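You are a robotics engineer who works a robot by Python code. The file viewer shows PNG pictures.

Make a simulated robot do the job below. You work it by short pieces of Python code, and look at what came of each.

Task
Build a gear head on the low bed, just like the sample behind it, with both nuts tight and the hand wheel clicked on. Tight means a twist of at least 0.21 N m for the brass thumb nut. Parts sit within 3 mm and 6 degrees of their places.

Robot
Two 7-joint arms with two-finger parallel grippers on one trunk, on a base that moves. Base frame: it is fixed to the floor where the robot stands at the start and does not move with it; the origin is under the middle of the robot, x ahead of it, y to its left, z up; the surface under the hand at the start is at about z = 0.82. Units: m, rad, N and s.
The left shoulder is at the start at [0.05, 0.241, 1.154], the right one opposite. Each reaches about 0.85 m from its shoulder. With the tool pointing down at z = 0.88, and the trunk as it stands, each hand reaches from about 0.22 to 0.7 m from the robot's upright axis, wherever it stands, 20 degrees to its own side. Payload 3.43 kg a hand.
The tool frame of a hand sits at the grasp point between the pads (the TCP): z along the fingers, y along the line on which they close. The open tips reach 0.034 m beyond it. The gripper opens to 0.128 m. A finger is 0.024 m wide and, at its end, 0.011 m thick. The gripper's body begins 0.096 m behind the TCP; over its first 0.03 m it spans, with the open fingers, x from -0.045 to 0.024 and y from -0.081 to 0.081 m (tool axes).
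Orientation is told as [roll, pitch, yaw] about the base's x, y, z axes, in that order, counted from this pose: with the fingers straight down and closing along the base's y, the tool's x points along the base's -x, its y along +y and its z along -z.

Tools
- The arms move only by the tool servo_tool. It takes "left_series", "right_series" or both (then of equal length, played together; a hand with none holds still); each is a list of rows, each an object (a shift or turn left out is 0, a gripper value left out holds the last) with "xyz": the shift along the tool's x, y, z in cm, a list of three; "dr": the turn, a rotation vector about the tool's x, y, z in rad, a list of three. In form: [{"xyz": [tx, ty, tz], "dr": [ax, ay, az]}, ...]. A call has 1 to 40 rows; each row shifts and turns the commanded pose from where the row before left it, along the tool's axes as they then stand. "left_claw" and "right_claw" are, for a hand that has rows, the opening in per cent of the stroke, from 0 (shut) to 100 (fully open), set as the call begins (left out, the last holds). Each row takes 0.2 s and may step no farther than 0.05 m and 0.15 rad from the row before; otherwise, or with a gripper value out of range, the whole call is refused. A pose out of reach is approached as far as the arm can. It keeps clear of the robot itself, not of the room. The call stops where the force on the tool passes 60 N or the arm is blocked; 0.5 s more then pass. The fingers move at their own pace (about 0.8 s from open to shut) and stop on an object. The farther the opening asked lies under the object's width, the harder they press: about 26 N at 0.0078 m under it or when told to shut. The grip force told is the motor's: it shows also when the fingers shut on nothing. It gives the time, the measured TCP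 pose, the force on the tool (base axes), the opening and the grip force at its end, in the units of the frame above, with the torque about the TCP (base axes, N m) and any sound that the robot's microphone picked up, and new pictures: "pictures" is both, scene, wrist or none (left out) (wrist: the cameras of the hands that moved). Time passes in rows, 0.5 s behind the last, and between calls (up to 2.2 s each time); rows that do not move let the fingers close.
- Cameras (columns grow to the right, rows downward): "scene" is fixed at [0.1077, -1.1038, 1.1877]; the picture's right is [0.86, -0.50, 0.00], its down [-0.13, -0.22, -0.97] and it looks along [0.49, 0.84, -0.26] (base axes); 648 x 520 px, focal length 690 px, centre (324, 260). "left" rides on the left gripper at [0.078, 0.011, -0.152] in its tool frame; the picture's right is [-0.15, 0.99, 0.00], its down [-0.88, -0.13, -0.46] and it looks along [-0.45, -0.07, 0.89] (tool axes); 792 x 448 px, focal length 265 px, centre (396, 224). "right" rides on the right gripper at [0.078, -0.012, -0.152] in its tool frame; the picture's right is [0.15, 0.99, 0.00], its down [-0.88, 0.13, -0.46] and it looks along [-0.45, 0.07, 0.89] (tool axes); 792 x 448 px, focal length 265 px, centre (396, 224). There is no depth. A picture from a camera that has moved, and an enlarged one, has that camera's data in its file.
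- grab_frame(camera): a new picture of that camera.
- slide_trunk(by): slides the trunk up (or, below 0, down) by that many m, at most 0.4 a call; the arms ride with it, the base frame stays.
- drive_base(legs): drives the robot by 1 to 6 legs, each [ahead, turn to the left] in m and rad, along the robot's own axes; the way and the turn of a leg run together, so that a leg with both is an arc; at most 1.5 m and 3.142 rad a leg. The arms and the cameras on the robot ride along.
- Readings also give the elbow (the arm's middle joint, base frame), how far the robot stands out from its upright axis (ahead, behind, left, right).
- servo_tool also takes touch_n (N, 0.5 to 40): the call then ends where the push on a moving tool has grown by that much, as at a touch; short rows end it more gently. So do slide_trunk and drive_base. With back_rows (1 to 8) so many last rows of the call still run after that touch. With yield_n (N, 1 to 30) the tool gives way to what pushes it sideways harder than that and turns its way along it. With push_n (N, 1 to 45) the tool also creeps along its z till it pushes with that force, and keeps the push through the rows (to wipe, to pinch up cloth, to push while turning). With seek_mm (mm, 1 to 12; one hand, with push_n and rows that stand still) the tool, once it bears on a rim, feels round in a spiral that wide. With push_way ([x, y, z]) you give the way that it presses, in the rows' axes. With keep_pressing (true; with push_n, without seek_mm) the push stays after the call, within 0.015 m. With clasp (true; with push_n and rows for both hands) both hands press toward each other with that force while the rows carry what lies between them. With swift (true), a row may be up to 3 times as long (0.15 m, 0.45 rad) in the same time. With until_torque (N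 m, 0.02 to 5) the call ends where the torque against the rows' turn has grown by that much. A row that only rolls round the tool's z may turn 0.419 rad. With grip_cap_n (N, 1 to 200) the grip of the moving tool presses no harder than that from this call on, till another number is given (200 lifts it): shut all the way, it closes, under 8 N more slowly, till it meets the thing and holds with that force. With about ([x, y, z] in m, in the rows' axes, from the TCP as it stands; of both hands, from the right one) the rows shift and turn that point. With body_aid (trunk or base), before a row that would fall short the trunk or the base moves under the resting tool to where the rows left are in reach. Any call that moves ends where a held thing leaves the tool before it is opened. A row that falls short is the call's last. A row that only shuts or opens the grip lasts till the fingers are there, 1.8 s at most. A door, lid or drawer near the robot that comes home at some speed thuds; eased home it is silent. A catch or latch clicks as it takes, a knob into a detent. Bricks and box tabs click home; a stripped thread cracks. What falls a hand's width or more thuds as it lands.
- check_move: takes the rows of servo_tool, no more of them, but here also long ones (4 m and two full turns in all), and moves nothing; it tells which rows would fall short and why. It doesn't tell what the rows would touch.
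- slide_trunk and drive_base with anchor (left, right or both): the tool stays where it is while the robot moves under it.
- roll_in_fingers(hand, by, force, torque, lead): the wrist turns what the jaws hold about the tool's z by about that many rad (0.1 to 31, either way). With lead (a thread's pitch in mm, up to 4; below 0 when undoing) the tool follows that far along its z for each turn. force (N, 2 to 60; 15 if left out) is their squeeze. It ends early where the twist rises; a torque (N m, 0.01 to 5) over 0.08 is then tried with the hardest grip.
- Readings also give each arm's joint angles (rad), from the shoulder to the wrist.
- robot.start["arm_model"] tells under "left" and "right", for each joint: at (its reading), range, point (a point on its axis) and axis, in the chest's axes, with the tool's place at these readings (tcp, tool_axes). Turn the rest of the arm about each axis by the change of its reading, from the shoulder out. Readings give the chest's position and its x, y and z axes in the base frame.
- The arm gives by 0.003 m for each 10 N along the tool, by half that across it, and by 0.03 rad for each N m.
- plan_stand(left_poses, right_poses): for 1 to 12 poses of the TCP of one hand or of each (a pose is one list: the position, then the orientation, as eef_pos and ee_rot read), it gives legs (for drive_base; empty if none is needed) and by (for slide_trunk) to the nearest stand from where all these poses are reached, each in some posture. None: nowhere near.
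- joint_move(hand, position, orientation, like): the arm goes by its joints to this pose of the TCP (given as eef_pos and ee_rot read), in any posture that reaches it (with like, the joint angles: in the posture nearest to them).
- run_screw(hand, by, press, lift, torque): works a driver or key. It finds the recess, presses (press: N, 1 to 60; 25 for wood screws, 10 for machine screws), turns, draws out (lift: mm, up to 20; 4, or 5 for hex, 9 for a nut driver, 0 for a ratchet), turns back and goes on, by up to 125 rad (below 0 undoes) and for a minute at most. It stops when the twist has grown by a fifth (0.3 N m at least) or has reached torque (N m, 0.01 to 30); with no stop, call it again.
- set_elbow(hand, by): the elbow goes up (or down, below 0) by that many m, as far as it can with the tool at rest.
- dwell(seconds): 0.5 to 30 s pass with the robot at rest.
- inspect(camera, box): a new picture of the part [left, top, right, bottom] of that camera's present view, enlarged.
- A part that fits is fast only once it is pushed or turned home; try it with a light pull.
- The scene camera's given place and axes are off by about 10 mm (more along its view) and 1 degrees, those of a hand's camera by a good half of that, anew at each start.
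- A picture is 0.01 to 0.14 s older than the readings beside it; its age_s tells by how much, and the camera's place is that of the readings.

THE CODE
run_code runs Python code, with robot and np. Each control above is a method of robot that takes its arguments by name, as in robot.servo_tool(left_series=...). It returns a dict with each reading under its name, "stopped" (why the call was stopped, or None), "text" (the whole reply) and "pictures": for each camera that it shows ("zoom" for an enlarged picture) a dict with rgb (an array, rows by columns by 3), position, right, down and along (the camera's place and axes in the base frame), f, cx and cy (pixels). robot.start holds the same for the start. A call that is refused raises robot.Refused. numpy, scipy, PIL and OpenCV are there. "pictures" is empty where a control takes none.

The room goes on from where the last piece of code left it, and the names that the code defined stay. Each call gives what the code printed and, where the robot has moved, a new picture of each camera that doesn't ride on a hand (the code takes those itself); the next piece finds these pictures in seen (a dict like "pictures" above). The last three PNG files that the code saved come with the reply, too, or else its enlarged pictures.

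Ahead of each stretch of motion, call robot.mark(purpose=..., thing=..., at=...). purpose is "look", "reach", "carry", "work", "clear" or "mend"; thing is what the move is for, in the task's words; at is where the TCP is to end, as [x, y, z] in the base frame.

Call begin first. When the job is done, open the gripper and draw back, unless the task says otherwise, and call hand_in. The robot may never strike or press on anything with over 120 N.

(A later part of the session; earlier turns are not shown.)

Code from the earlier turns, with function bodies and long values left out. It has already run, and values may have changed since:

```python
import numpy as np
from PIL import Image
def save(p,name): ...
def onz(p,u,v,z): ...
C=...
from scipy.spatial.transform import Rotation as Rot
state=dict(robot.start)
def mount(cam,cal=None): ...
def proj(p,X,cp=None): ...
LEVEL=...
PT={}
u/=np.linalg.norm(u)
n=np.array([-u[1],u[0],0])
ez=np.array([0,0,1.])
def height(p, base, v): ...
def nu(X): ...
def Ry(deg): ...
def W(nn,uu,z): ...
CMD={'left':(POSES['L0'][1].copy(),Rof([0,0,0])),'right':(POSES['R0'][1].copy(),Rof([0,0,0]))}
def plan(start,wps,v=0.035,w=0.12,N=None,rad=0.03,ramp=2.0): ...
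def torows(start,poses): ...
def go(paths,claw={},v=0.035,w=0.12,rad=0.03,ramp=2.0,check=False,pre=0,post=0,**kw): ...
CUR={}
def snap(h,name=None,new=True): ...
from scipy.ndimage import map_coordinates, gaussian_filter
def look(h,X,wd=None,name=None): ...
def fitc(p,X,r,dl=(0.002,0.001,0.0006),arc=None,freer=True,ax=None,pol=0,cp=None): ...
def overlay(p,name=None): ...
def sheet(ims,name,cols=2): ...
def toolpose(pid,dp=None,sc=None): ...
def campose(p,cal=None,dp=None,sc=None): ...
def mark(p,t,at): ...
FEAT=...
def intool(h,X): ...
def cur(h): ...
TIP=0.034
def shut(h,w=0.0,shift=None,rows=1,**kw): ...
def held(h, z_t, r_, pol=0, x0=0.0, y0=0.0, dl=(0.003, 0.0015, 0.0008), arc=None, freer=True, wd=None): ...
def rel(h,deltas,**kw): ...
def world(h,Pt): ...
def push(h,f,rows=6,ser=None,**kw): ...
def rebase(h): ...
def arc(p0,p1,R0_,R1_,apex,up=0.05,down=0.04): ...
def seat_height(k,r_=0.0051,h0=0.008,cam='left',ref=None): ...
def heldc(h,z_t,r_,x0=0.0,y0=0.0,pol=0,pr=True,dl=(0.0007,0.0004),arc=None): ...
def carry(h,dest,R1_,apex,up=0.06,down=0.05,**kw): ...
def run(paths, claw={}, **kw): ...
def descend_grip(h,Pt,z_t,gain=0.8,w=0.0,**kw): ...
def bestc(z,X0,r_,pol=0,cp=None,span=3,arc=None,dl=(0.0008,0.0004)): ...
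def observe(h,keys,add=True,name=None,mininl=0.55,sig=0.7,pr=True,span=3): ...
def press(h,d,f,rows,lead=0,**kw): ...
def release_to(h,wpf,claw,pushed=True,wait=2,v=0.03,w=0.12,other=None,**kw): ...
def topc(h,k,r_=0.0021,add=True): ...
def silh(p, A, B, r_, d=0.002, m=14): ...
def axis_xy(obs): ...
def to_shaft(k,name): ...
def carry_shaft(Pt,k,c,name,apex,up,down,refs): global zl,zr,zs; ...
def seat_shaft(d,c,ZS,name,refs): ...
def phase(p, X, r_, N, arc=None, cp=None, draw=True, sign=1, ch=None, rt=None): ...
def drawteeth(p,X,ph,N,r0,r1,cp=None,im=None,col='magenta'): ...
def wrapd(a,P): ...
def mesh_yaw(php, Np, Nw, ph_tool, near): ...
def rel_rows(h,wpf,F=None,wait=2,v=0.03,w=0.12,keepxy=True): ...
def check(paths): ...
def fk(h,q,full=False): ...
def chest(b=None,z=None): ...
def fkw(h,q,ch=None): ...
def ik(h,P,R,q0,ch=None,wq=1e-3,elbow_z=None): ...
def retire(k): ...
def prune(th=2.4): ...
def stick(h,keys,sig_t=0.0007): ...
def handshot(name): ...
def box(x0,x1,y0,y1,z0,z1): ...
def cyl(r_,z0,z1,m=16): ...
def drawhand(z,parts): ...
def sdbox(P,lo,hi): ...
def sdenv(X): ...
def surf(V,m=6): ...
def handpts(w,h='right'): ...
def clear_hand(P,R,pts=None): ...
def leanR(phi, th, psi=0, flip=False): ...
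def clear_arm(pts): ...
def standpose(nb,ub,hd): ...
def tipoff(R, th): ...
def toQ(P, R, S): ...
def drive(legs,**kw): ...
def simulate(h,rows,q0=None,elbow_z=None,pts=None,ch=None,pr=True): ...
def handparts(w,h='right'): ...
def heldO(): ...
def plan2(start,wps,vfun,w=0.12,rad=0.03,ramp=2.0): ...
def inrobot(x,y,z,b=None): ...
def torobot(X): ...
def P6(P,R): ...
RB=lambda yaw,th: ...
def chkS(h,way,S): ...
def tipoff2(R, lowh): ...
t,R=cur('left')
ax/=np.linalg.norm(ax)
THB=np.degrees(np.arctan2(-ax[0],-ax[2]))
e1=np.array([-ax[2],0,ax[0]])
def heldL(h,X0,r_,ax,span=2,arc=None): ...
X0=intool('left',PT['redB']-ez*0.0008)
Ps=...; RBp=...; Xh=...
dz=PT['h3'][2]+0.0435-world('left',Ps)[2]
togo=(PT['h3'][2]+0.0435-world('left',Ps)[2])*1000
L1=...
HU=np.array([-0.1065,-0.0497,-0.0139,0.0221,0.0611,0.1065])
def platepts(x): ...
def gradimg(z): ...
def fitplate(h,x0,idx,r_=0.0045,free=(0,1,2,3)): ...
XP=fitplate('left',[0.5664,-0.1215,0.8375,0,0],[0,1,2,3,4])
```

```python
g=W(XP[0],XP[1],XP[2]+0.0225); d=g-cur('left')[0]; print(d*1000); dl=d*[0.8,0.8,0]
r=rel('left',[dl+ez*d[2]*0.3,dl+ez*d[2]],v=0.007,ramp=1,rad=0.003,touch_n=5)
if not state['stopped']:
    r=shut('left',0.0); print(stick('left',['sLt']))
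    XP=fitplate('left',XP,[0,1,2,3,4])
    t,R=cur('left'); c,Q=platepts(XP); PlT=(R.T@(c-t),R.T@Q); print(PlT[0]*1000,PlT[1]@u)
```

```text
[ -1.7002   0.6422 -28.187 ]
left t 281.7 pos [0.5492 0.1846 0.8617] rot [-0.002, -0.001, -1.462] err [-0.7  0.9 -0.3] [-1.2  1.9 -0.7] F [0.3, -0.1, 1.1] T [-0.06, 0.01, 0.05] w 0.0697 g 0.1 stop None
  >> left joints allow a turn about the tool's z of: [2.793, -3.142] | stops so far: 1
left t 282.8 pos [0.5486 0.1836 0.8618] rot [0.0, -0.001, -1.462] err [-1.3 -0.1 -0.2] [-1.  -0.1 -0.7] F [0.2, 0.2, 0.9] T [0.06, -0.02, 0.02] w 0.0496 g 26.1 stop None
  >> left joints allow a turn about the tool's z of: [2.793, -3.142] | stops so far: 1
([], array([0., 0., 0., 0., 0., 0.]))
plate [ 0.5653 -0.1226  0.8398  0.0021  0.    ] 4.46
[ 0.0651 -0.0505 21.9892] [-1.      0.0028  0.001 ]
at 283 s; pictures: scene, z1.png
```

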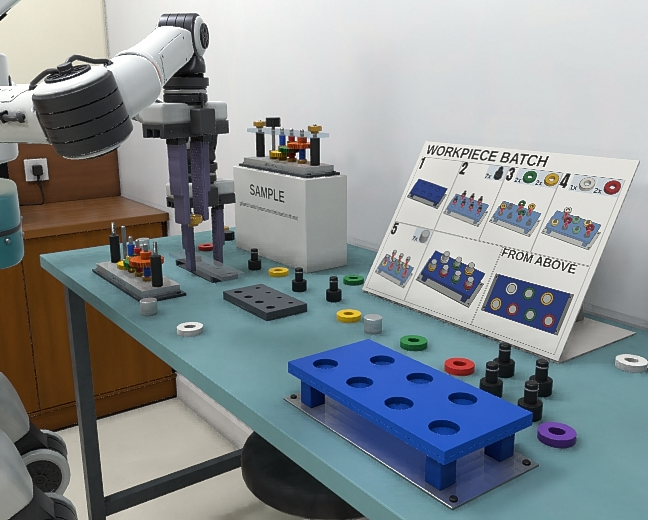

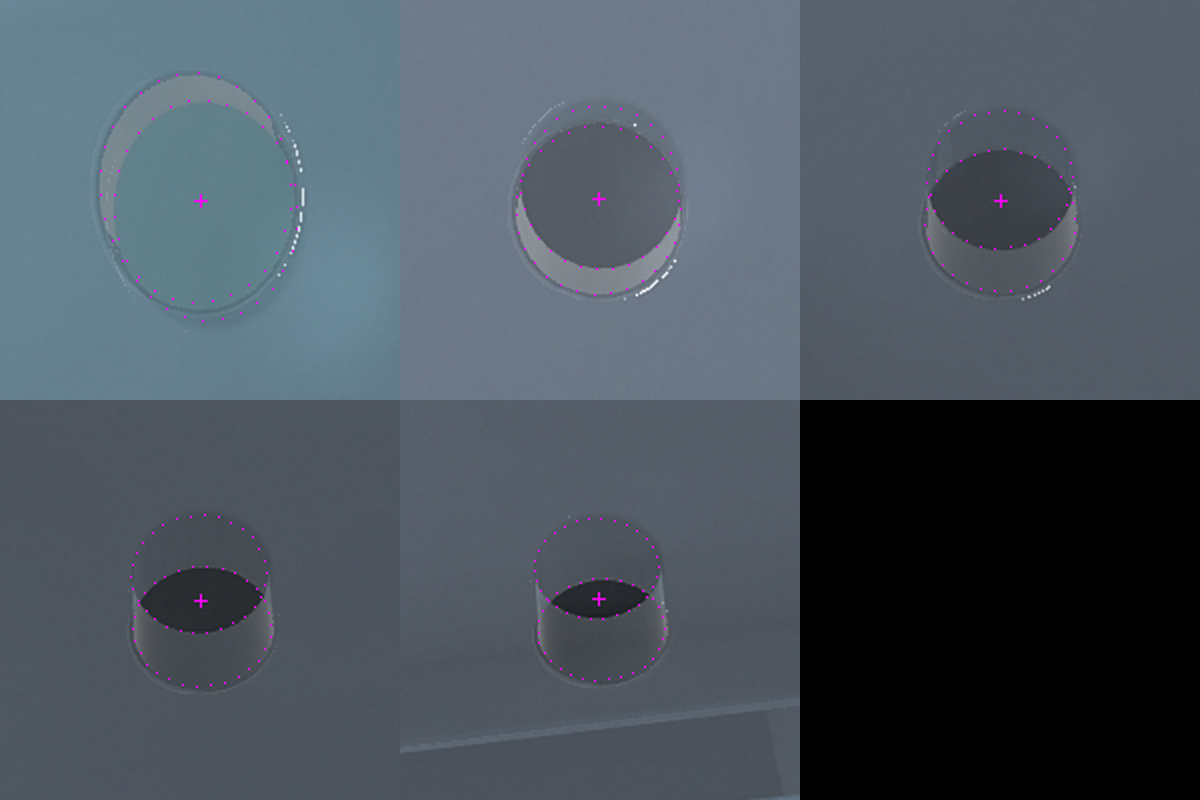

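```python
BC=(PT['sLt']+PT['sRt'])/2; ub=PT['sRt']-PT['sLt']; ub[2]=0; print(nu(BC),np.linalg.norm(ub),nu(ub/np.linalg.norm(ub)),nu(PT['h1']),nu(PT['h4']))
ub/=np.linalg.norm(ub); byaw=np.arctan2(ub@n,ub@u); pyaw=PlT[1]@u
Rdes=Ry(-90+np.degrees(byaw)-np.degrees(pyaw[1])); print(nu(Rdes@pyaw))
dest=np.r_[BC[:2],PT['h1'][2]+0.0835+0.006+0.008]-Rdes@PlT[0]
rebase('left'); p0,Rc=CMD['left']
rows=plan(CMD['left'],[(np.r_[p0[:2],dest[2]+0.022],Rc,0.06),(dest+ez*0.022,Rdes,0.025),(dest,Rdes)],0.022,0.12,None,0.03,3)
mark('carry','clear plate',np.r_[BC[:2],PT['h1'][2]+0.0635+0.022])
if check({'left':rows}):
    r=run({'left':rows}); L1=snap('left','z2.png')
    t,R=cur('left'); c=t+R@PlT[0]; uu=R@pyaw
    XP=fitplate('left',[c@n,c@u,c[2],np.arctan2(uu@n,uu@u),0],[0,1,2,3,4])
    zs=look('scene',BC+ez*0.0,wd=130,name='z3.png')
```

```text
[ 0.4209 -0.1274  0.921 ] 0.2130694640337963 [0.0026 1.     0.    ] [ 0.4207 -0.1776  0.8394] [ 0.421  -0.0666  0.8393]
[ 0.0026  1.     -0.001 ]
15 rows: every row is in reach
left t 286.1 pos [0.4052 0.1725 0.9606] rot [-0.002, -0.001, -1.462] err [ 0.7 -0.1  1.7] [-1.2  1.9 -0.5] F [0.4, -0.4, -1.2] T [0.02, -0.02, 0.02] w 0.0496 g 26.2 stop None
  >> left joints allow a turn about the tool's z of: [3.316, -3.316] | stops so far: 1
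plate [ 0.4215 -0.1272  0.9386  0.0022  0.    ] 4.2
at 286 s; pictures: scene, z2.png, z1.png, z3.png
```

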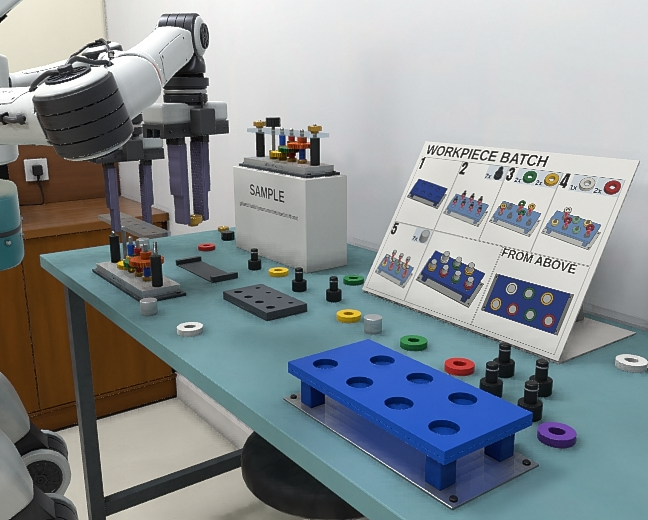

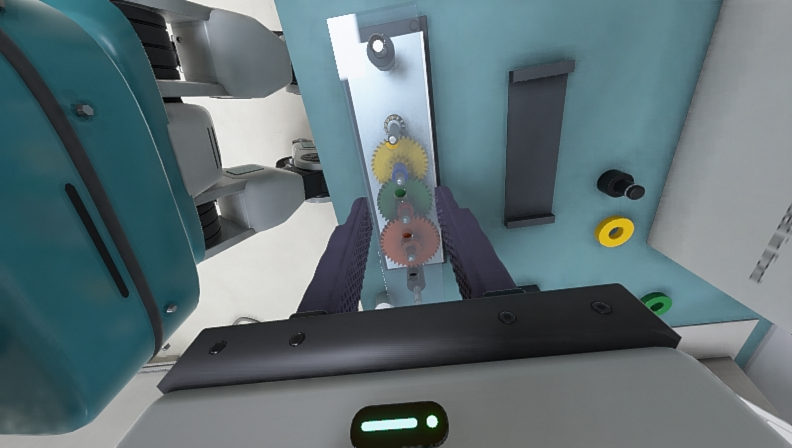

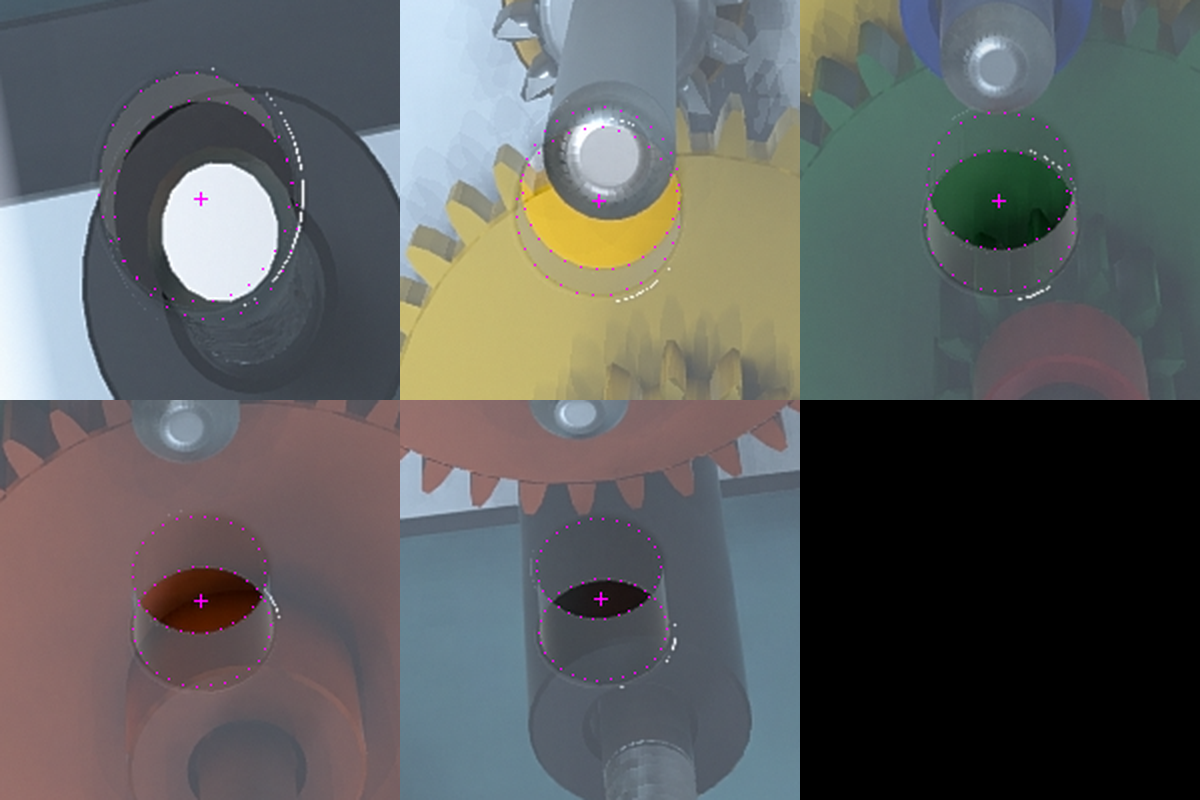

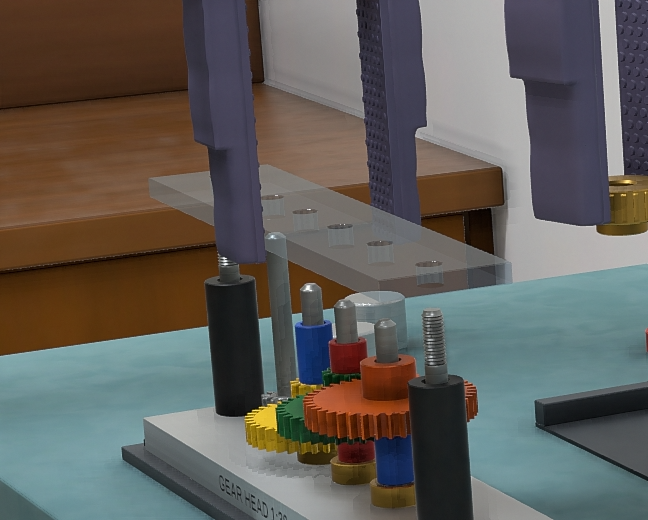

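```python
import inspect as _i
print(PT.keys())
for h in ['left','right']: print(h,cur(h),CMD[h])
print(PlT)
```

```text
dict_keys(['h1', 'h2', 'h3', 'h4', 'sLt', 'sRt', 'cFL', 'cBL', 'cBR', 'cFR', 'b1', 'b2', 'b3', 'b4', 'Ytop', 'Gtop', 'blueA', 'blueB', 'redring', 'yelring', 'yelring2', 'wheel', 'nutL', 'redA', 'pilL', 'nutR', 'purple', 'pilR', 's2', 's3', 's4', 's1', 'c1', 'c2', 'c3', 'c4', 't1', 't2', 't3', 't4', 'Ytop_', 'p0', 'p1', 'p2', 'p3', 'p4', 'p5', 'redA_', 'blueB_', 'Gtop_', 'r3', 'pilL_', 'blueA_', 'pilR_', 'Otop', 'gring', 'Otop_', 'nutR_', 'redB', 'redB_'])
left (array([0.4052, 0.1725, 0.9606]), array([[-0.1086,  0.9941, -0.0019],
       [ 0.9941,  0.1086, -0.0012],
       [-0.001 , -0.002 , -1.    ]])) (array([0.4045, 0.1726, 0.9589]), array([[-0.1091,  0.994 ,  0.    ],
       [ 0.994 ,  0.1091,  0.    ],
       [ 0.    ,  0.    , -1.    ]]))
right (array([ 0.4255, -0.1191,  1.0226]), array([[-0.4085,  0.9128,  0.0004],
       [ 0.9128,  0.4085, -0.0009],
       [-0.001 ,  0.    , -1.    ]])) (array([ 0.4255, -0.1188,  1.0226]), array([[-0.4071,  0.9134,  0.    ],
       [ 0.9134,  0.4071,  0.    ],
       [ 0.    ,  0.    , -1.    ]]))
(array([ 0.0001, -0.0001,  0.022 ]), array([[-0.1065,  0.9943, -0.001 ],
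       [ 0.9943,  0.1065,  0.    ],
       [ 0.0001, -0.001 , -1.    ]]))
at 286 s; pictures: none, as the robot has not moved
```

```python
print(FEAT)
for k in ['h1','h2','h3','h4','sLt','sRt','t1','t2','t3','t4','nutL','wheel']: print(k,nu(PT[k]),PT[k])
```

```text
{'h1': (0.0073, 1), 'h2': (0.0073, 1), 'h3': (0.0073, 1), 'h4': (0.0073, 1), 'b1': (0.0051, 0), 'b2': (0.0051, 0), 'b3': (0.0051, 0), 'b4': (0.0051, 0), 'blueA': (0.00425, 0, 0.0008), 'blueB': (0.00425, 0, 0.0008), 'redA': (0.00425, 0, 0.0008), 'Ytop': (0.00415, 0, 0.0), 'Gtop': (0.00415, 0, 0.0), 'yelring': (0.0085, 0, 0.001), 'yelring2': (0.0085, 0, 0.001), 'redring': (0.0085, 0, 0.001), 'pilL': (0.00435, 0, 0.001), 'pilR': (0.00435, 0, 0.001), 'c1': (0.0051, 0), 'c2': (0.0051, 0), 'c3': (0.0051, 0), 'c4': (0.0051, 0), 's1': (0.0021, 0), 's2': (0.0021, 0), 's4': (0.0021, 0), 'sLt': (0.003, 0), 'sRt': (0.003, 0), 't2': (0.0021, 0), 'Otop': (0.00415, 0), 'purple': (0.0085, 0, 0.001), 'nutL': (0.0051, 0), 'redB': (0.00427, 0, 0.0008)}
h1 [ 0.4207 -0.1776  0.8394] [0.3988 0.2225 0.8394]
h2 [ 0.4208 -0.1416  0.8394] [0.4028 0.1868 0.8394]
h3 [ 0.4209 -0.1056  0.8394] [0.4068 0.1509 0.8394]
h4 [ 0.421  -0.0666  0.8393] [0.4112 0.1122 0.8393]
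sLt [ 0.4207 -0.2339  0.9211] [0.3926 0.2785 0.9211]
sRt [ 0.4212 -0.0209  0.921 ] [0.4164 0.0668 0.921 ]
t1 [ 0.4217 -0.177   0.921 ] [0.3999 0.2221 0.921 ]
t2 [ 0.4218 -0.1411  0.907 ] [0.4039 0.1863 0.907 ]
t3 [ 0.4218 -0.105   0.907 ] [0.4078 0.1505 0.907 ]
t4 [ 0.4219 -0.0661  0.9069] [0.4122 0.1118 0.9069]
nutL [ 0.7717 -0.4361  0.8337] [0.7194 0.5178 0.8337]
wheel [ 0.7427 -0.3568  0.8373] [0.6993 0.4359 0.8373]
at 286 s; pictures: none, as the robot has not moved
```

```python
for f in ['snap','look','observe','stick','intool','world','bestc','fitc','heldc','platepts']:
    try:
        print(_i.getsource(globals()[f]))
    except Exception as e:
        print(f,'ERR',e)
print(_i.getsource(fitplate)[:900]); print(HU)
pl=snap('left','l.png'); ps=snap('scene','s.png') if False else robot.grab_frame(camera='scene')['pictures']['scene']; save(ps,'s.png')
```

```text
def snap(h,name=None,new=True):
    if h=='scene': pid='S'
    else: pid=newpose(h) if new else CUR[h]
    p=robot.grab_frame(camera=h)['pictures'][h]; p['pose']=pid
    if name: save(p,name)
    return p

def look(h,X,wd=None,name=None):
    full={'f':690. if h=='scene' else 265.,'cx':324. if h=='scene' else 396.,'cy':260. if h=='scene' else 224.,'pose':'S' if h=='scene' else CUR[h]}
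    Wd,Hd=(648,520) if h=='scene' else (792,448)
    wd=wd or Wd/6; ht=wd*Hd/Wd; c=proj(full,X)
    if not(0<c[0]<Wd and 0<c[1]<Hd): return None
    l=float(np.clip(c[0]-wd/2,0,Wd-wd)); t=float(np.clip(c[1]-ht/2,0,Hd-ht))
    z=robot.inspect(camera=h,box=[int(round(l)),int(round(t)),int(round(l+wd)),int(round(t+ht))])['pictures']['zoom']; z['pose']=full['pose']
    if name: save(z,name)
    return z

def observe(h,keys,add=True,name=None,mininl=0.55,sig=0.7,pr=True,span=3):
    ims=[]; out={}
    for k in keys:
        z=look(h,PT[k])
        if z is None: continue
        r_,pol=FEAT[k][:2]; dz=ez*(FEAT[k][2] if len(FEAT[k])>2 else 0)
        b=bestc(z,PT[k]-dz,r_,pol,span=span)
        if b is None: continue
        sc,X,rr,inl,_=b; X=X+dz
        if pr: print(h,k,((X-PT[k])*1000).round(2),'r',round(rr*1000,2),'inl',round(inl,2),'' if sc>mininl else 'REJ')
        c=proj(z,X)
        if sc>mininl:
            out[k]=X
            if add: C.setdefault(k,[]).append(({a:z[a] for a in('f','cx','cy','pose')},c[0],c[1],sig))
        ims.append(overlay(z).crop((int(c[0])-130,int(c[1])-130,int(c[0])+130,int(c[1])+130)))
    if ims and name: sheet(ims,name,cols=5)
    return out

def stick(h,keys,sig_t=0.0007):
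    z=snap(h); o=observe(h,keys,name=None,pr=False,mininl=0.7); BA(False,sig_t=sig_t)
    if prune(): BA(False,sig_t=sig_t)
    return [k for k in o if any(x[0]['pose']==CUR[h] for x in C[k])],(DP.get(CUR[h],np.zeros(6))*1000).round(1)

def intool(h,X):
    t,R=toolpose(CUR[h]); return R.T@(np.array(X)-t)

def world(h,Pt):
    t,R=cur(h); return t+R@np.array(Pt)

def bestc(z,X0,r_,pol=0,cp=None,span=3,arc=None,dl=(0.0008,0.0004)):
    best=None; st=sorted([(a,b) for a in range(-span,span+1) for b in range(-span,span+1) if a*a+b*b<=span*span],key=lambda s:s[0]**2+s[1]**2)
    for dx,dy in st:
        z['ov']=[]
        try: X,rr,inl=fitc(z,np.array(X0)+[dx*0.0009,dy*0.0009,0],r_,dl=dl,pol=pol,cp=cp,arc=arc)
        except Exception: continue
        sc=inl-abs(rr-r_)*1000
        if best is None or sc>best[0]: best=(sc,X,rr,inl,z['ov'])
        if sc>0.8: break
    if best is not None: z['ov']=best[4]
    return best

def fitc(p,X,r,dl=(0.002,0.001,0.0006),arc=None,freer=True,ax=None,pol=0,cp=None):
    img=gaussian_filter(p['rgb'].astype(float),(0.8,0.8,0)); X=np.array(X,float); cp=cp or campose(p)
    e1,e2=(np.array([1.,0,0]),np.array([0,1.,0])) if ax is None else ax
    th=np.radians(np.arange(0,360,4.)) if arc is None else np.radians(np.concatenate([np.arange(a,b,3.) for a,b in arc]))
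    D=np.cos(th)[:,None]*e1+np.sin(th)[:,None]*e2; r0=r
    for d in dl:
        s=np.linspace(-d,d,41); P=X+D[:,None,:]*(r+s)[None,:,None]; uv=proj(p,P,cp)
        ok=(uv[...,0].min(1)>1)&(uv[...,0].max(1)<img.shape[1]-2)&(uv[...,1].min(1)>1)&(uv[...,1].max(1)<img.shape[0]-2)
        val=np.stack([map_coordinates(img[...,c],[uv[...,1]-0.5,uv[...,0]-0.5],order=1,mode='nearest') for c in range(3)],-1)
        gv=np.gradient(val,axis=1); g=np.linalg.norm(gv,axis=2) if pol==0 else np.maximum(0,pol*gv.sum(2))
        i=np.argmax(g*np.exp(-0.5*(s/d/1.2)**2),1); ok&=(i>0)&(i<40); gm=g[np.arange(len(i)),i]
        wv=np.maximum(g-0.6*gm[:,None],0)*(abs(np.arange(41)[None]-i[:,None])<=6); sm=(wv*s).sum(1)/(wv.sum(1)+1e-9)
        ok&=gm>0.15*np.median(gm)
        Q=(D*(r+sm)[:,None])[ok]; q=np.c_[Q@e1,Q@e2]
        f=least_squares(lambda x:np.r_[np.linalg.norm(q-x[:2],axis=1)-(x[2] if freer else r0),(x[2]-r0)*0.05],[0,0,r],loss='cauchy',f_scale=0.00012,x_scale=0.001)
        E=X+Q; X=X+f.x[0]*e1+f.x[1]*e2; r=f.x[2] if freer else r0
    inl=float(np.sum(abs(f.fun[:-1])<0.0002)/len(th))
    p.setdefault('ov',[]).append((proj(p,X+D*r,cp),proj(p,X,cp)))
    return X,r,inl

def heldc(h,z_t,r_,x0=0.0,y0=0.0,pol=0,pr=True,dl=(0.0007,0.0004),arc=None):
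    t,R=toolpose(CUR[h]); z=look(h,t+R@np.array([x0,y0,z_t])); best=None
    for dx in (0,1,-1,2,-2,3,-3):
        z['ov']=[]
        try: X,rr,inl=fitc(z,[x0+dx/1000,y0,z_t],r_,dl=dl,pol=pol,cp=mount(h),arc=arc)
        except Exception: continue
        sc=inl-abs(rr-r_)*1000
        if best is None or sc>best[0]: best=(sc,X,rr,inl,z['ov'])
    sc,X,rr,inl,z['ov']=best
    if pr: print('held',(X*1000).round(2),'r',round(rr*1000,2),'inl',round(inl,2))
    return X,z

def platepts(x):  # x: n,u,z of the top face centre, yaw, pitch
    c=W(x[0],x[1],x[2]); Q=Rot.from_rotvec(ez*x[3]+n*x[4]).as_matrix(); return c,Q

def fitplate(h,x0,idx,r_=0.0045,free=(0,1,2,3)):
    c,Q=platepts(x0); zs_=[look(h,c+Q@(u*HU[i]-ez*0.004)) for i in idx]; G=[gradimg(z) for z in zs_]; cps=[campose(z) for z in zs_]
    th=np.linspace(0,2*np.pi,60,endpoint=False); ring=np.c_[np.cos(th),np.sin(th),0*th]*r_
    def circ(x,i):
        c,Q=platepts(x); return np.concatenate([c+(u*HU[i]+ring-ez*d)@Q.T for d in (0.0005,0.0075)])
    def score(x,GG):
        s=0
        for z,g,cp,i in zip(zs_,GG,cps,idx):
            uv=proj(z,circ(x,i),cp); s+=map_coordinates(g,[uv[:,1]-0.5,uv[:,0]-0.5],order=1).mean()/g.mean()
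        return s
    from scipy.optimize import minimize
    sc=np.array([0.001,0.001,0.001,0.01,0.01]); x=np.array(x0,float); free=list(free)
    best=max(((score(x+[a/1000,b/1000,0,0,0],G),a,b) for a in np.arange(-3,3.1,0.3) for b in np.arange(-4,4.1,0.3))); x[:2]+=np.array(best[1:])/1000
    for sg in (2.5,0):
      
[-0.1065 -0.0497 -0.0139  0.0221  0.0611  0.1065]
at 286 s; pictures: l.png, s.png
```

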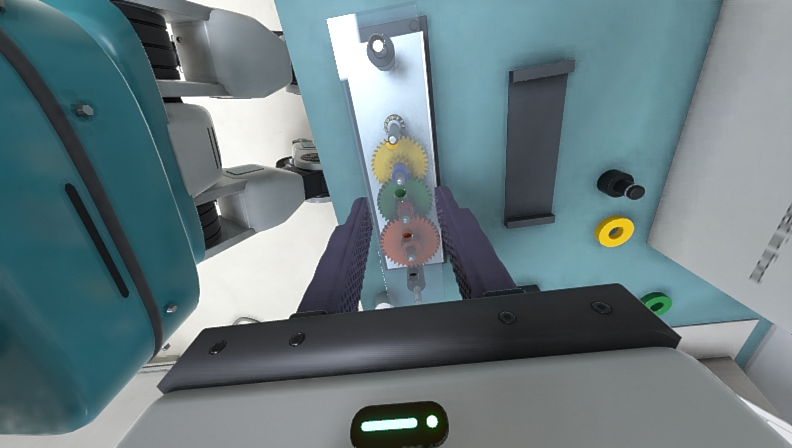

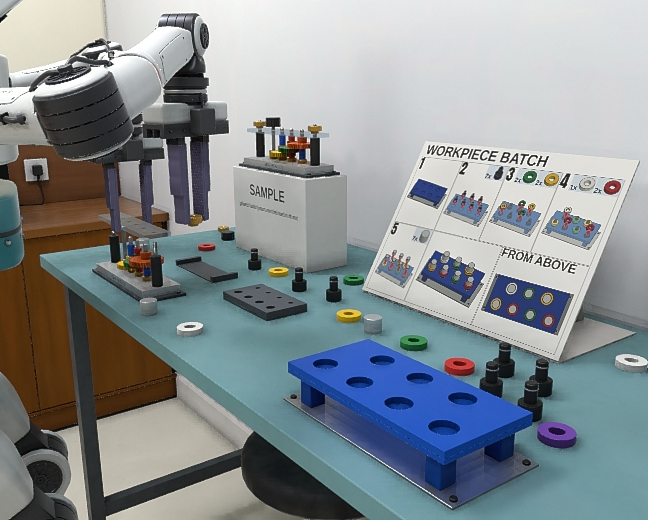

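```python
print(CUR, C['sLt'][-1][0]['pose'])
o=observe('left',['sLt','yelring'],add=False,name='z2.png')
x=fitplate('left',[0.4215,-0.1272,0.9386,0.0022,0],[0,1,2,3],free=(0,1,3))
z=look('left',W(0.4215,-0.2,0.925),wd=200,name='z3.png')
```

```text
{'right': 'R91', 'left': 'L100'} L97
left sLt [0.63 0.17 0.  ] r 3.0 inl 1.0 
left yelring [ 1.37 -0.29  0.  ] r 8.55 inl 1.0 
plate [ 0.4215 -0.1272  0.9386  0.0024  0.    ] 4.4
at 286 s; pictures: z2.png, z1.png, z3.png
```

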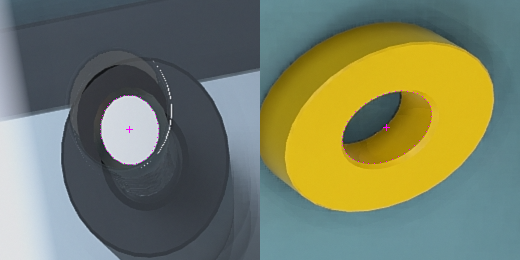

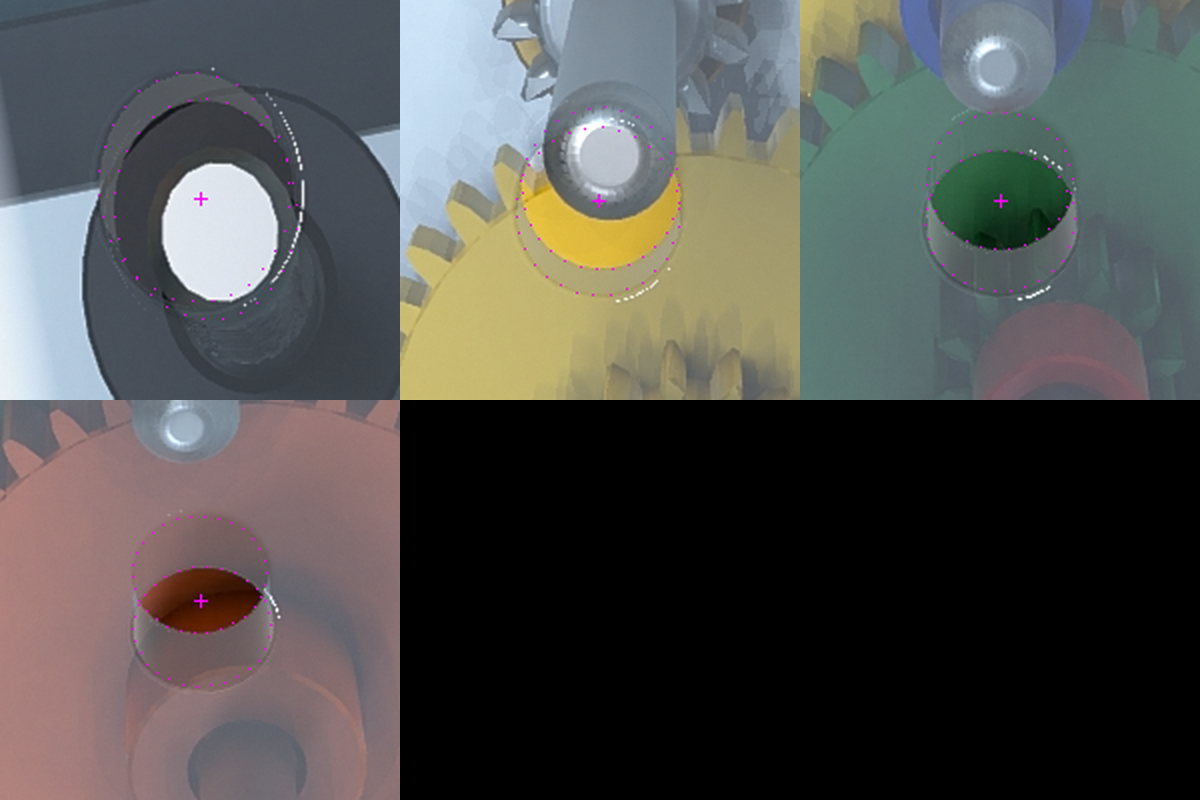

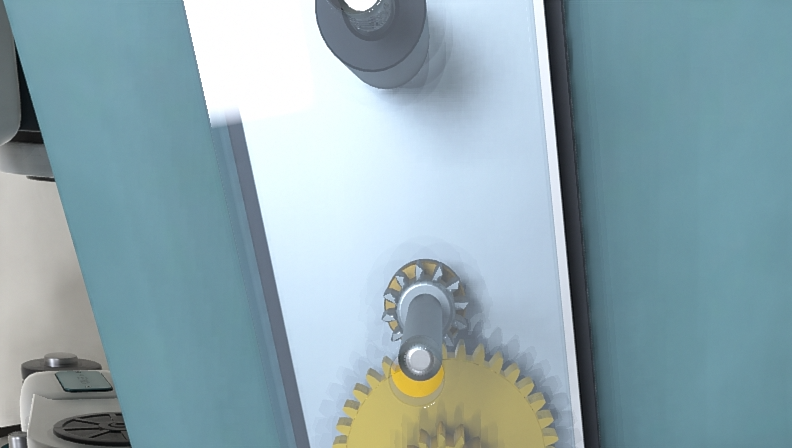

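```python
c,Q=platepts(x); holes=[c+Q@(u*a) for a in HU]
bed=PT['h1'][2]
ims=[]
for k,zz,r_,i in [('sLt',bed+0.0815,0.003,0),('t1',bed+0.0835,0.0021,1),('t2',bed+0.0695,0.0021,2),('t3',bed+0.0695,0.0021,3),('t4',bed+0.0695,0.0021,4)]:
    X0=np.r_[PT[k][:2],zz]; z=look('left',X0); b=bestc(z,X0,r_,span=2)
    sc,X,rr,inl,_=b
    print(k,'tip',nu(X).round(4),'hole',nu(holes[i]).round(4),'diff mm',((nu(X)-nu(holes[i]))[:2]*1000).round(2),'r',round(rr*1000,2),round(inl,2))
    cc=proj(z,X); ims.append(overlay(z).crop((int(cc[0])-100,int(cc[1])-100,int(cc[0])+100,int(cc[1])+100)).resize((400,400),Image.LANCZOS))
sheet(ims,'z1.png',3)
z=look('scene',W(0.4215,-0.125,0.92),wd=120,name='z2.png')
t,R=toolpose(CUR['left']); print(nu(campose(z)[0]),nu(campose(look('left',holes[2]))[0]))
```

```text
sLt tip [ 0.4213 -0.2341  0.9209] hole [ 0.4213 -0.2337  0.9386] diff mm [ 0.  -0.4] r 3.0 1.0
t1 tip [ 0.4214 -0.1774  0.9229] hole [ 0.4214 -0.1769  0.9386] diff mm [ 0.  -0.5] r 2.16 0.96
t2 tip [ 0.4215 -0.1413  0.9089] hole [ 0.4215 -0.1411  0.9386] diff mm [ 0.  -0.2] r 2.04 0.88
t3 tip [ 0.4215 -0.1042  0.9089] hole [ 0.4216 -0.1051  0.9386] diff mm [-0.1  0.9] r 2.08 0.63
t4 tip [ 0.4212 -0.0662  0.9089] hole [ 0.4217 -0.0661  0.9386] diff mm [-0.5 -0.1] r 2.12 0.72
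[-0.0324  1.1224  1.1949] [ 0.4304 -0.2089  1.1175]
at 286 s; pictures: z1.png, z2.png
```

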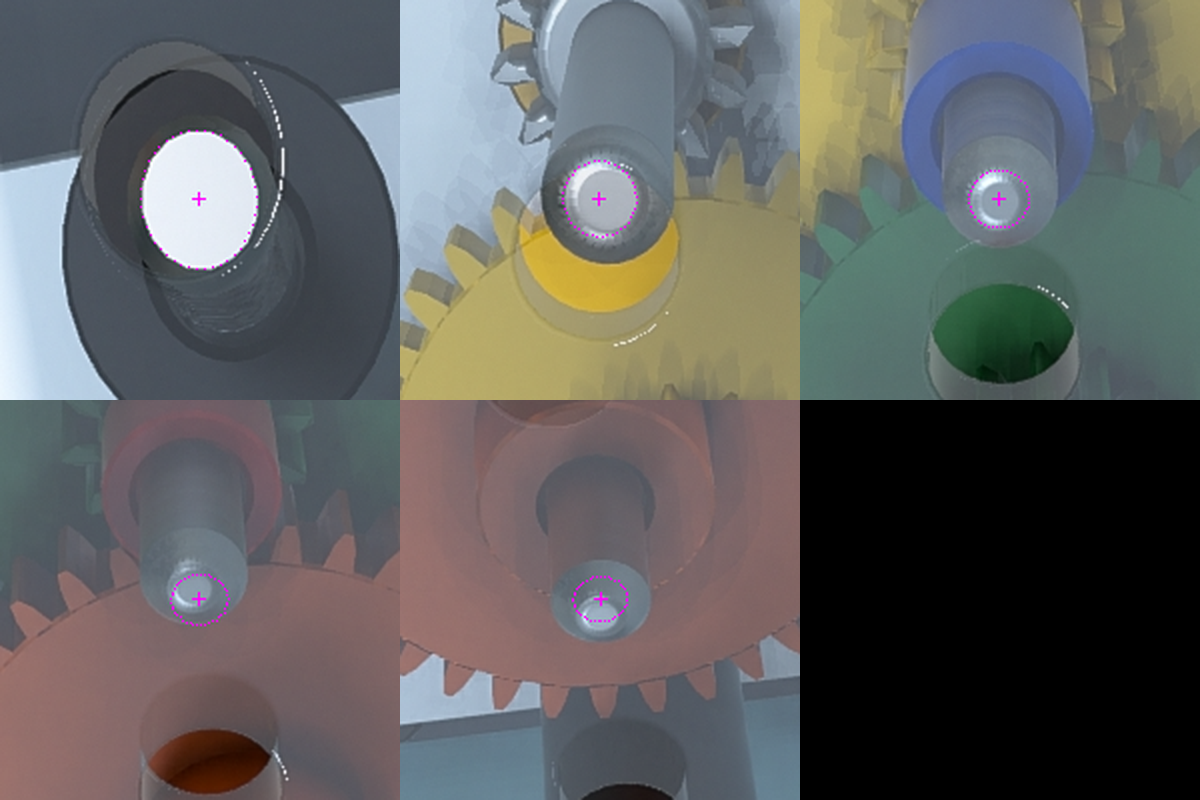

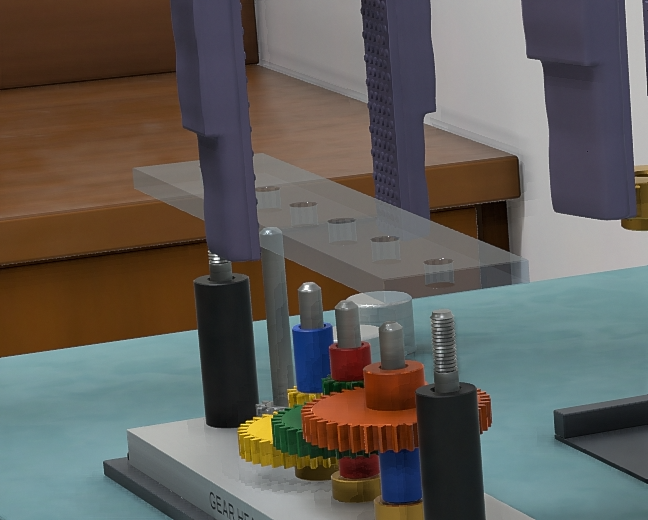

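```python
h='left'; p,R=cur(h)
d=u*-0.0003
mark('carry','clear top plate',p+d-ez*0.0357)
r=rel(h,[d-ez*0.004,d-ez*0.0375],v=0.003,ramp=1,rad=0.002,touch_n=5)
print(cur(h)[0]-p)
snap('left','l.png'); z=look('scene',W(0.4215,-0.125,0.9),wd=120,name='z2.png')
```

```text
left t 289.1 pos [0.4044 0.1733 0.9308] rot [-0.002, -0.001, -1.462] err [-0.8  0.5  7.7] [-1.2  1.9 -0.5] F [0.4, 0.6, -1.4] T [-0.05, -0.02, 0.02] w 0.0496 g 25.7 stop stopped in row 13 (left hand): the force on the tool changed by as much as was asked; the commanded pose now lies on the row's line, as far along as the tool got
  >> left joints allow a turn about the tool's z of: [3.316, -3.316] | stops so far: 1 | stopped in row 13 (left hand): the force on the tool changed by as much as was asked; the commanded pose now lies on the row's line, as far along as the tool got
[-0.0008  0.0008 -0.0298]
at 289 s; pictures: scene, l.png, z2.png
```

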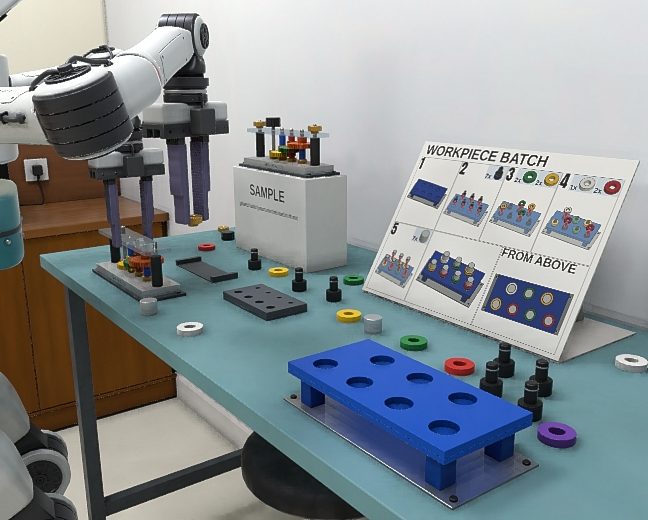

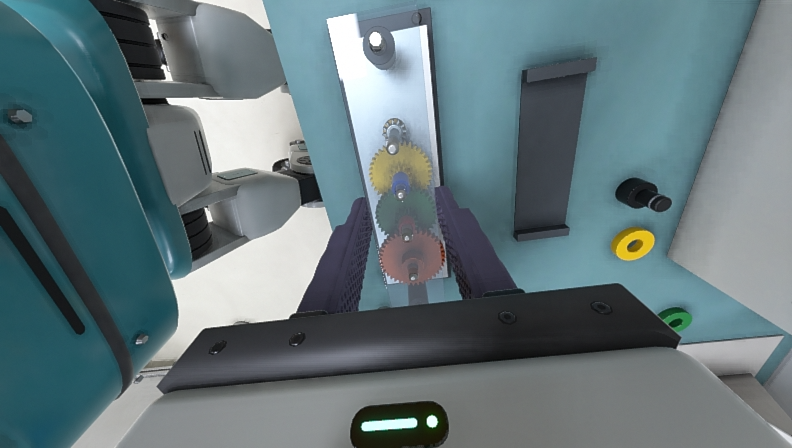

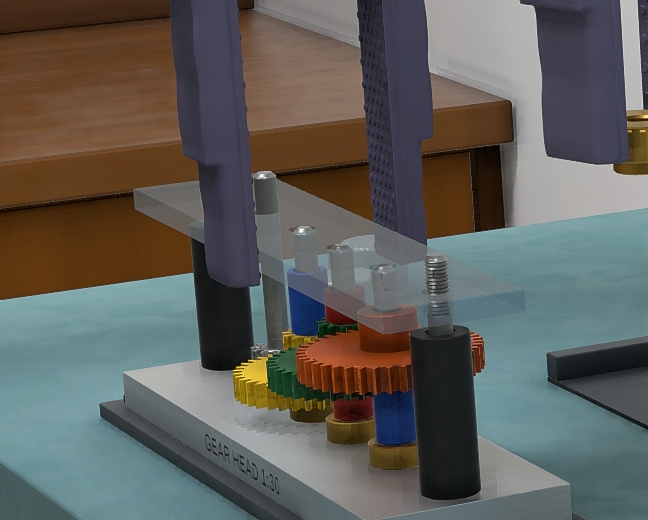

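```python
p=cur(h)[0]
CMD[h]=(np.r_[CMD[h][0][:2],p[2]],CMD[h][1])
r=go({h:[(CMD[h][0]-ez*0.009,CMD[h][1])]},v=0.002,ramp=1,touch_n=8)
print(cur(h)[0]-p)
snap('left'); z=look('scene',W(0.4215,-0.125,0.9),wd=120,name='z2.png')
```

```text
left t 290.6 pos [0.4049 0.1712 0.9253] rot [0.002, -0.002, -1.462] err [-0.3 -1.6  3.5] [-1.8 -2.2 -0.5] F [0.8, 0.5, 6.2] T [-0.05, -0.04, 0.01] w 0.0496 g 25.6 stop None
  >> left joints allow a turn about the tool's z of: [3.316, -3.316] | stops so far: 1
[ 0.0005 -0.0021 -0.0055]
at 291 s; pictures: scene, z2.png
```

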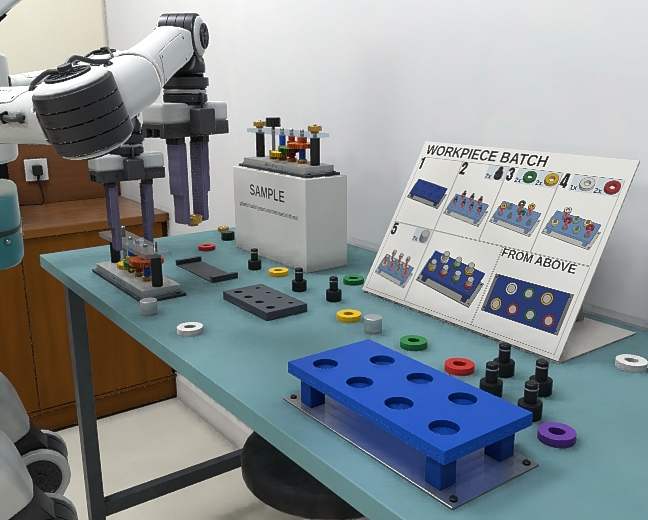

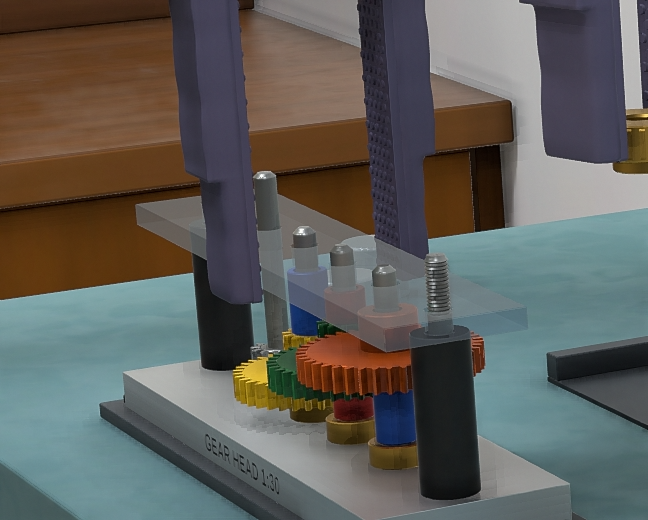

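```python
for k in ['redring','yelring','nutL','wheel']: print(k,nu(PT[k]))
snap('right')
ims=[]
for r_,zt in [(0.0139,0.026),(0.00515,0.026)]:
    X,z=heldc('right',zt,r_,x0=-0.0017); ims.append(overlay(z))
sheet(ims,'z1.png',1)
z=look('scene',PT['sRt']-ez*0.008,wd=40,name='z2.png')
z3=look('scene',world('right',[0,0,0.03]),wd=60,name='z3.png')
```

```text
redring [ 0.6546 -0.2953  0.8294]
yelring [ 0.6711 -0.0111  0.8296]
nutL [ 0.7717 -0.4361  0.8337]
wheel [ 0.7427 -0.3568  0.8373]
held [-1.85 -0.05 26.  ] r 13.71 inl 0.84
held [-1.75 -0.02 26.  ] r 5.17 inl 0.79
at 291 s; pictures: z1.png, z2.png, z3.png
```

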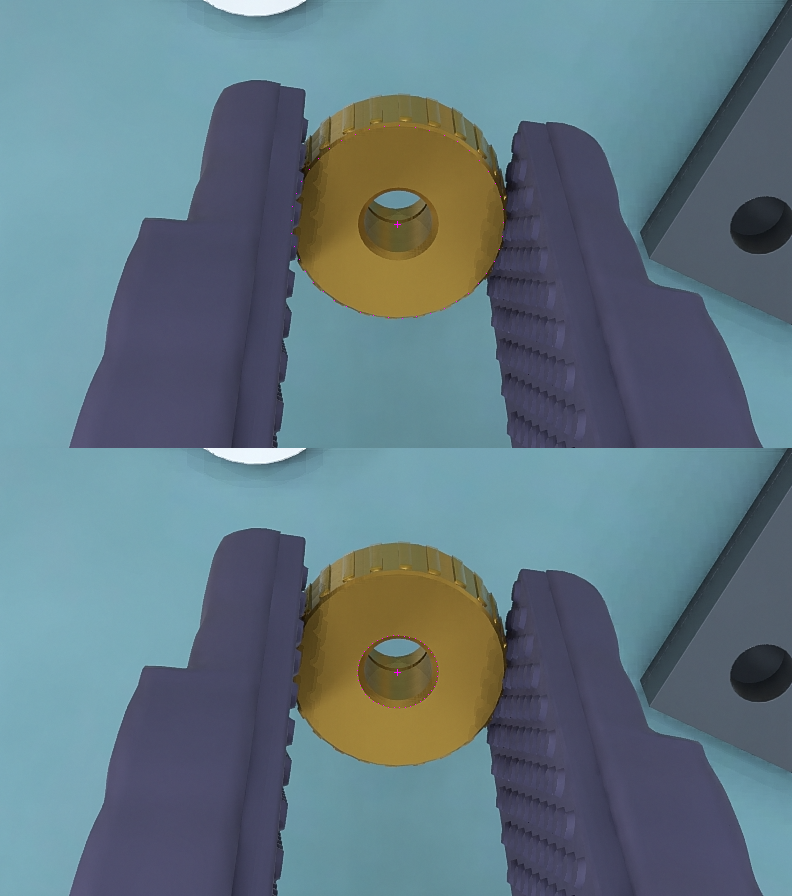

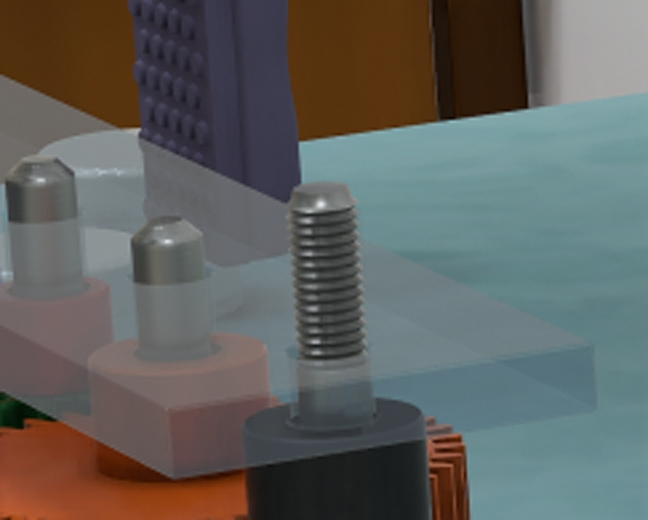

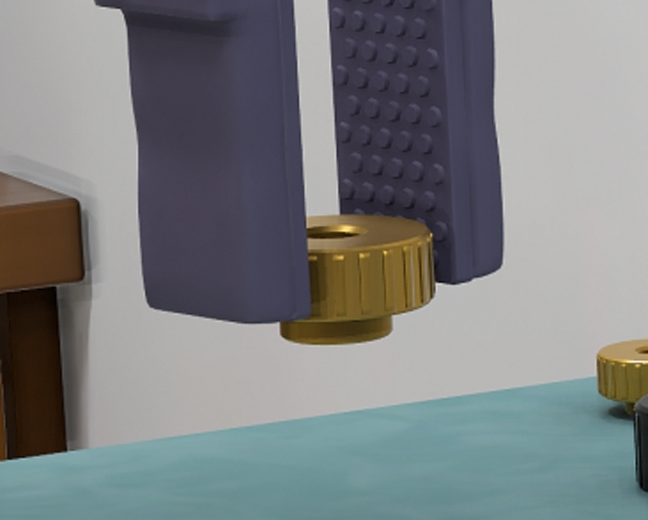

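```python
Xw=world('right',[-0.0018,0,0.026])
print(proj(z3,Xw), height(z3,Xw,232), 'tips',proj(z3,world('right',[0.0115,0.0133,0.0355])),proj(z3,world('right',[-0.0115,0.0133,0.0355])),proj(z3,world('right',[0.0115,-0.0133,0.0355])),proj(z3,world('right',[-0.0115,-0.0133,0.0355])))
NutR=np.array([-0.0018,0,0.026])
# left: let go, rise, go over the left nut
RLn=Ry(-20); PLn=PT['nutL']+ez*(0.026+0.030)
stL,rowsL=rel_rows('left',lambda p,R:[(p+ez*0.065,R,0.025),(W(0.56,-0.36,0.99),Ry(-55),0.12),(PLn+ez*0.04,RLn,0.04),(PLn,RLn)],F=None,wait=2,v=0.035)
print(len(rowsL)); simulate('left',rowsL,pts=handpts(0.068,'left'))
RRs=Ry(28); PRs=PT['sRt']+ez*0.045-RRs@(NutR+[0,0,0.016])
print(PRs)
N=len(rowsL); k0=9
rowsR=[CMD['right']]*k0+plan(CMD['right'],[(PRs,RRs)],0.035,0.12,N-k0,0.03,2.5)
print([ (round(np.linalg.norm((a[0]-b[0])[:2]),3)) for a,b in zip(rowsL,rowsR)])
simulate('right',rowsR,pts=handpts(0.027,'right'))
check({'left':rowsL,'right':rowsR})
print(state['left_joint angles'],state['right_joint angles'])
```

```text
[333.4868 233.1095] 0.00020000000000000226 tips [341.0111 273.1056] [452.1804 290.1947] [204.0824 303.3502] [315.7296 321.1656]
23
{} ik 0.0 [ 1.62  0.67 -1.83  0.82  1.76 -1.43 -0.  ]
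[0.4149 0.0658 1.008 ]
[np.float64(0.292), np.float64(0.292), np.float64(0.292), np.float64(0.292), np.float64(0.292), np.float64(0.298), np.float64(0.324), np.float64(0.355), np.float64(0.386), np.float64(0.414), np.float64(0.436), np.float64(0.451), np.float64(0.466), np.float64(0.48), np.float64(0.492), np.float64(0.504), np.float64(0.515), np.float64(0.525), np.float64(0.537), np.float64(0.547), np.float64(0.551), np.float64(0.548), np.float64(0.545)]
{} ik 0.0 [ 1.55  0.49 -1.25  2.06 -1.44  1.86 -2.27]
23 rows: every row is in reach
[1.794, 0.295, -1.756, 2.03, 1.71, -1.37, 0.342] [1.585, 1.068, -1.225, 2.072, -1.388, 1.88, -1.063]
at 291 s; pictures: scene
```

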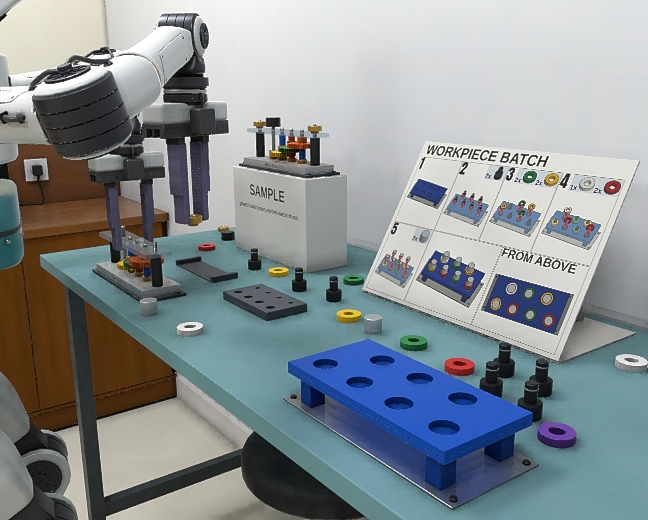

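```python
NutR=np.array([-0.0018,0,0.0258])
stL,rowsL=rel_rows('left',lambda p,R:[(p+ez*0.065,R,0.025),(W(0.56,-0.36,0.99),Ry(-55),0.12),(PLn+ez*0.04,RLn,0.04),(PLn,RLn)],F=None,wait=2,v=0.03)
N=len(rowsL); k0=8
rowsR=[CMD['right']]*k0+plan(CMD['right'],[(PRs,RRs)],0.035,0.12,N-k0,0.03,2.5)
print(N,max(np.linalg.norm(r_['dr']) for r_ in torows(CMD['right'],rowsR)))
CMD['left']=stL
mark('carry','brass thumb nut to the right stud (left hand leaves the plate for the other nut)',PRs)
r=run({'left':rowsL,'right':rowsR},{'left':0.066})
snap('left','l.png'); snap('right','r.png'); z=look('scene',W(0.4215,-0.1,0.92),wd=130,name='z2.png')
```

```text
26 0.11216226792089472
left t 296.2 pos [0.7199 0.5162 0.8903] rot [-0.006, 0.006, -0.241] err [ 0.5 -1.6  0.6] [-4.4  7.3 -1.4] F [0.0, -0.5, 0.8] T [0.04, 0.01, -0.03] w 0.0656 g 0.1 stop None
right t 296.2 pos [0.4133 0.0662 1.0087] rot [0.002, -0.001, 0.604] err [-1.6  0.4  0.7] [2.2 0.3 5.8] F [-0.4, 0.3, -0.3] T [0.0, -0.03, 0.01] w 0.0266 g 25.9 stop None
  >> left joints allow a turn about the tool's z of: [2.967, -2.967] | right joints allow a turn about the tool's z of: [5.934, -0.698] | stops so far: 1
at 296 s; pictures: scene, l.png, r.png, z2.png
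```

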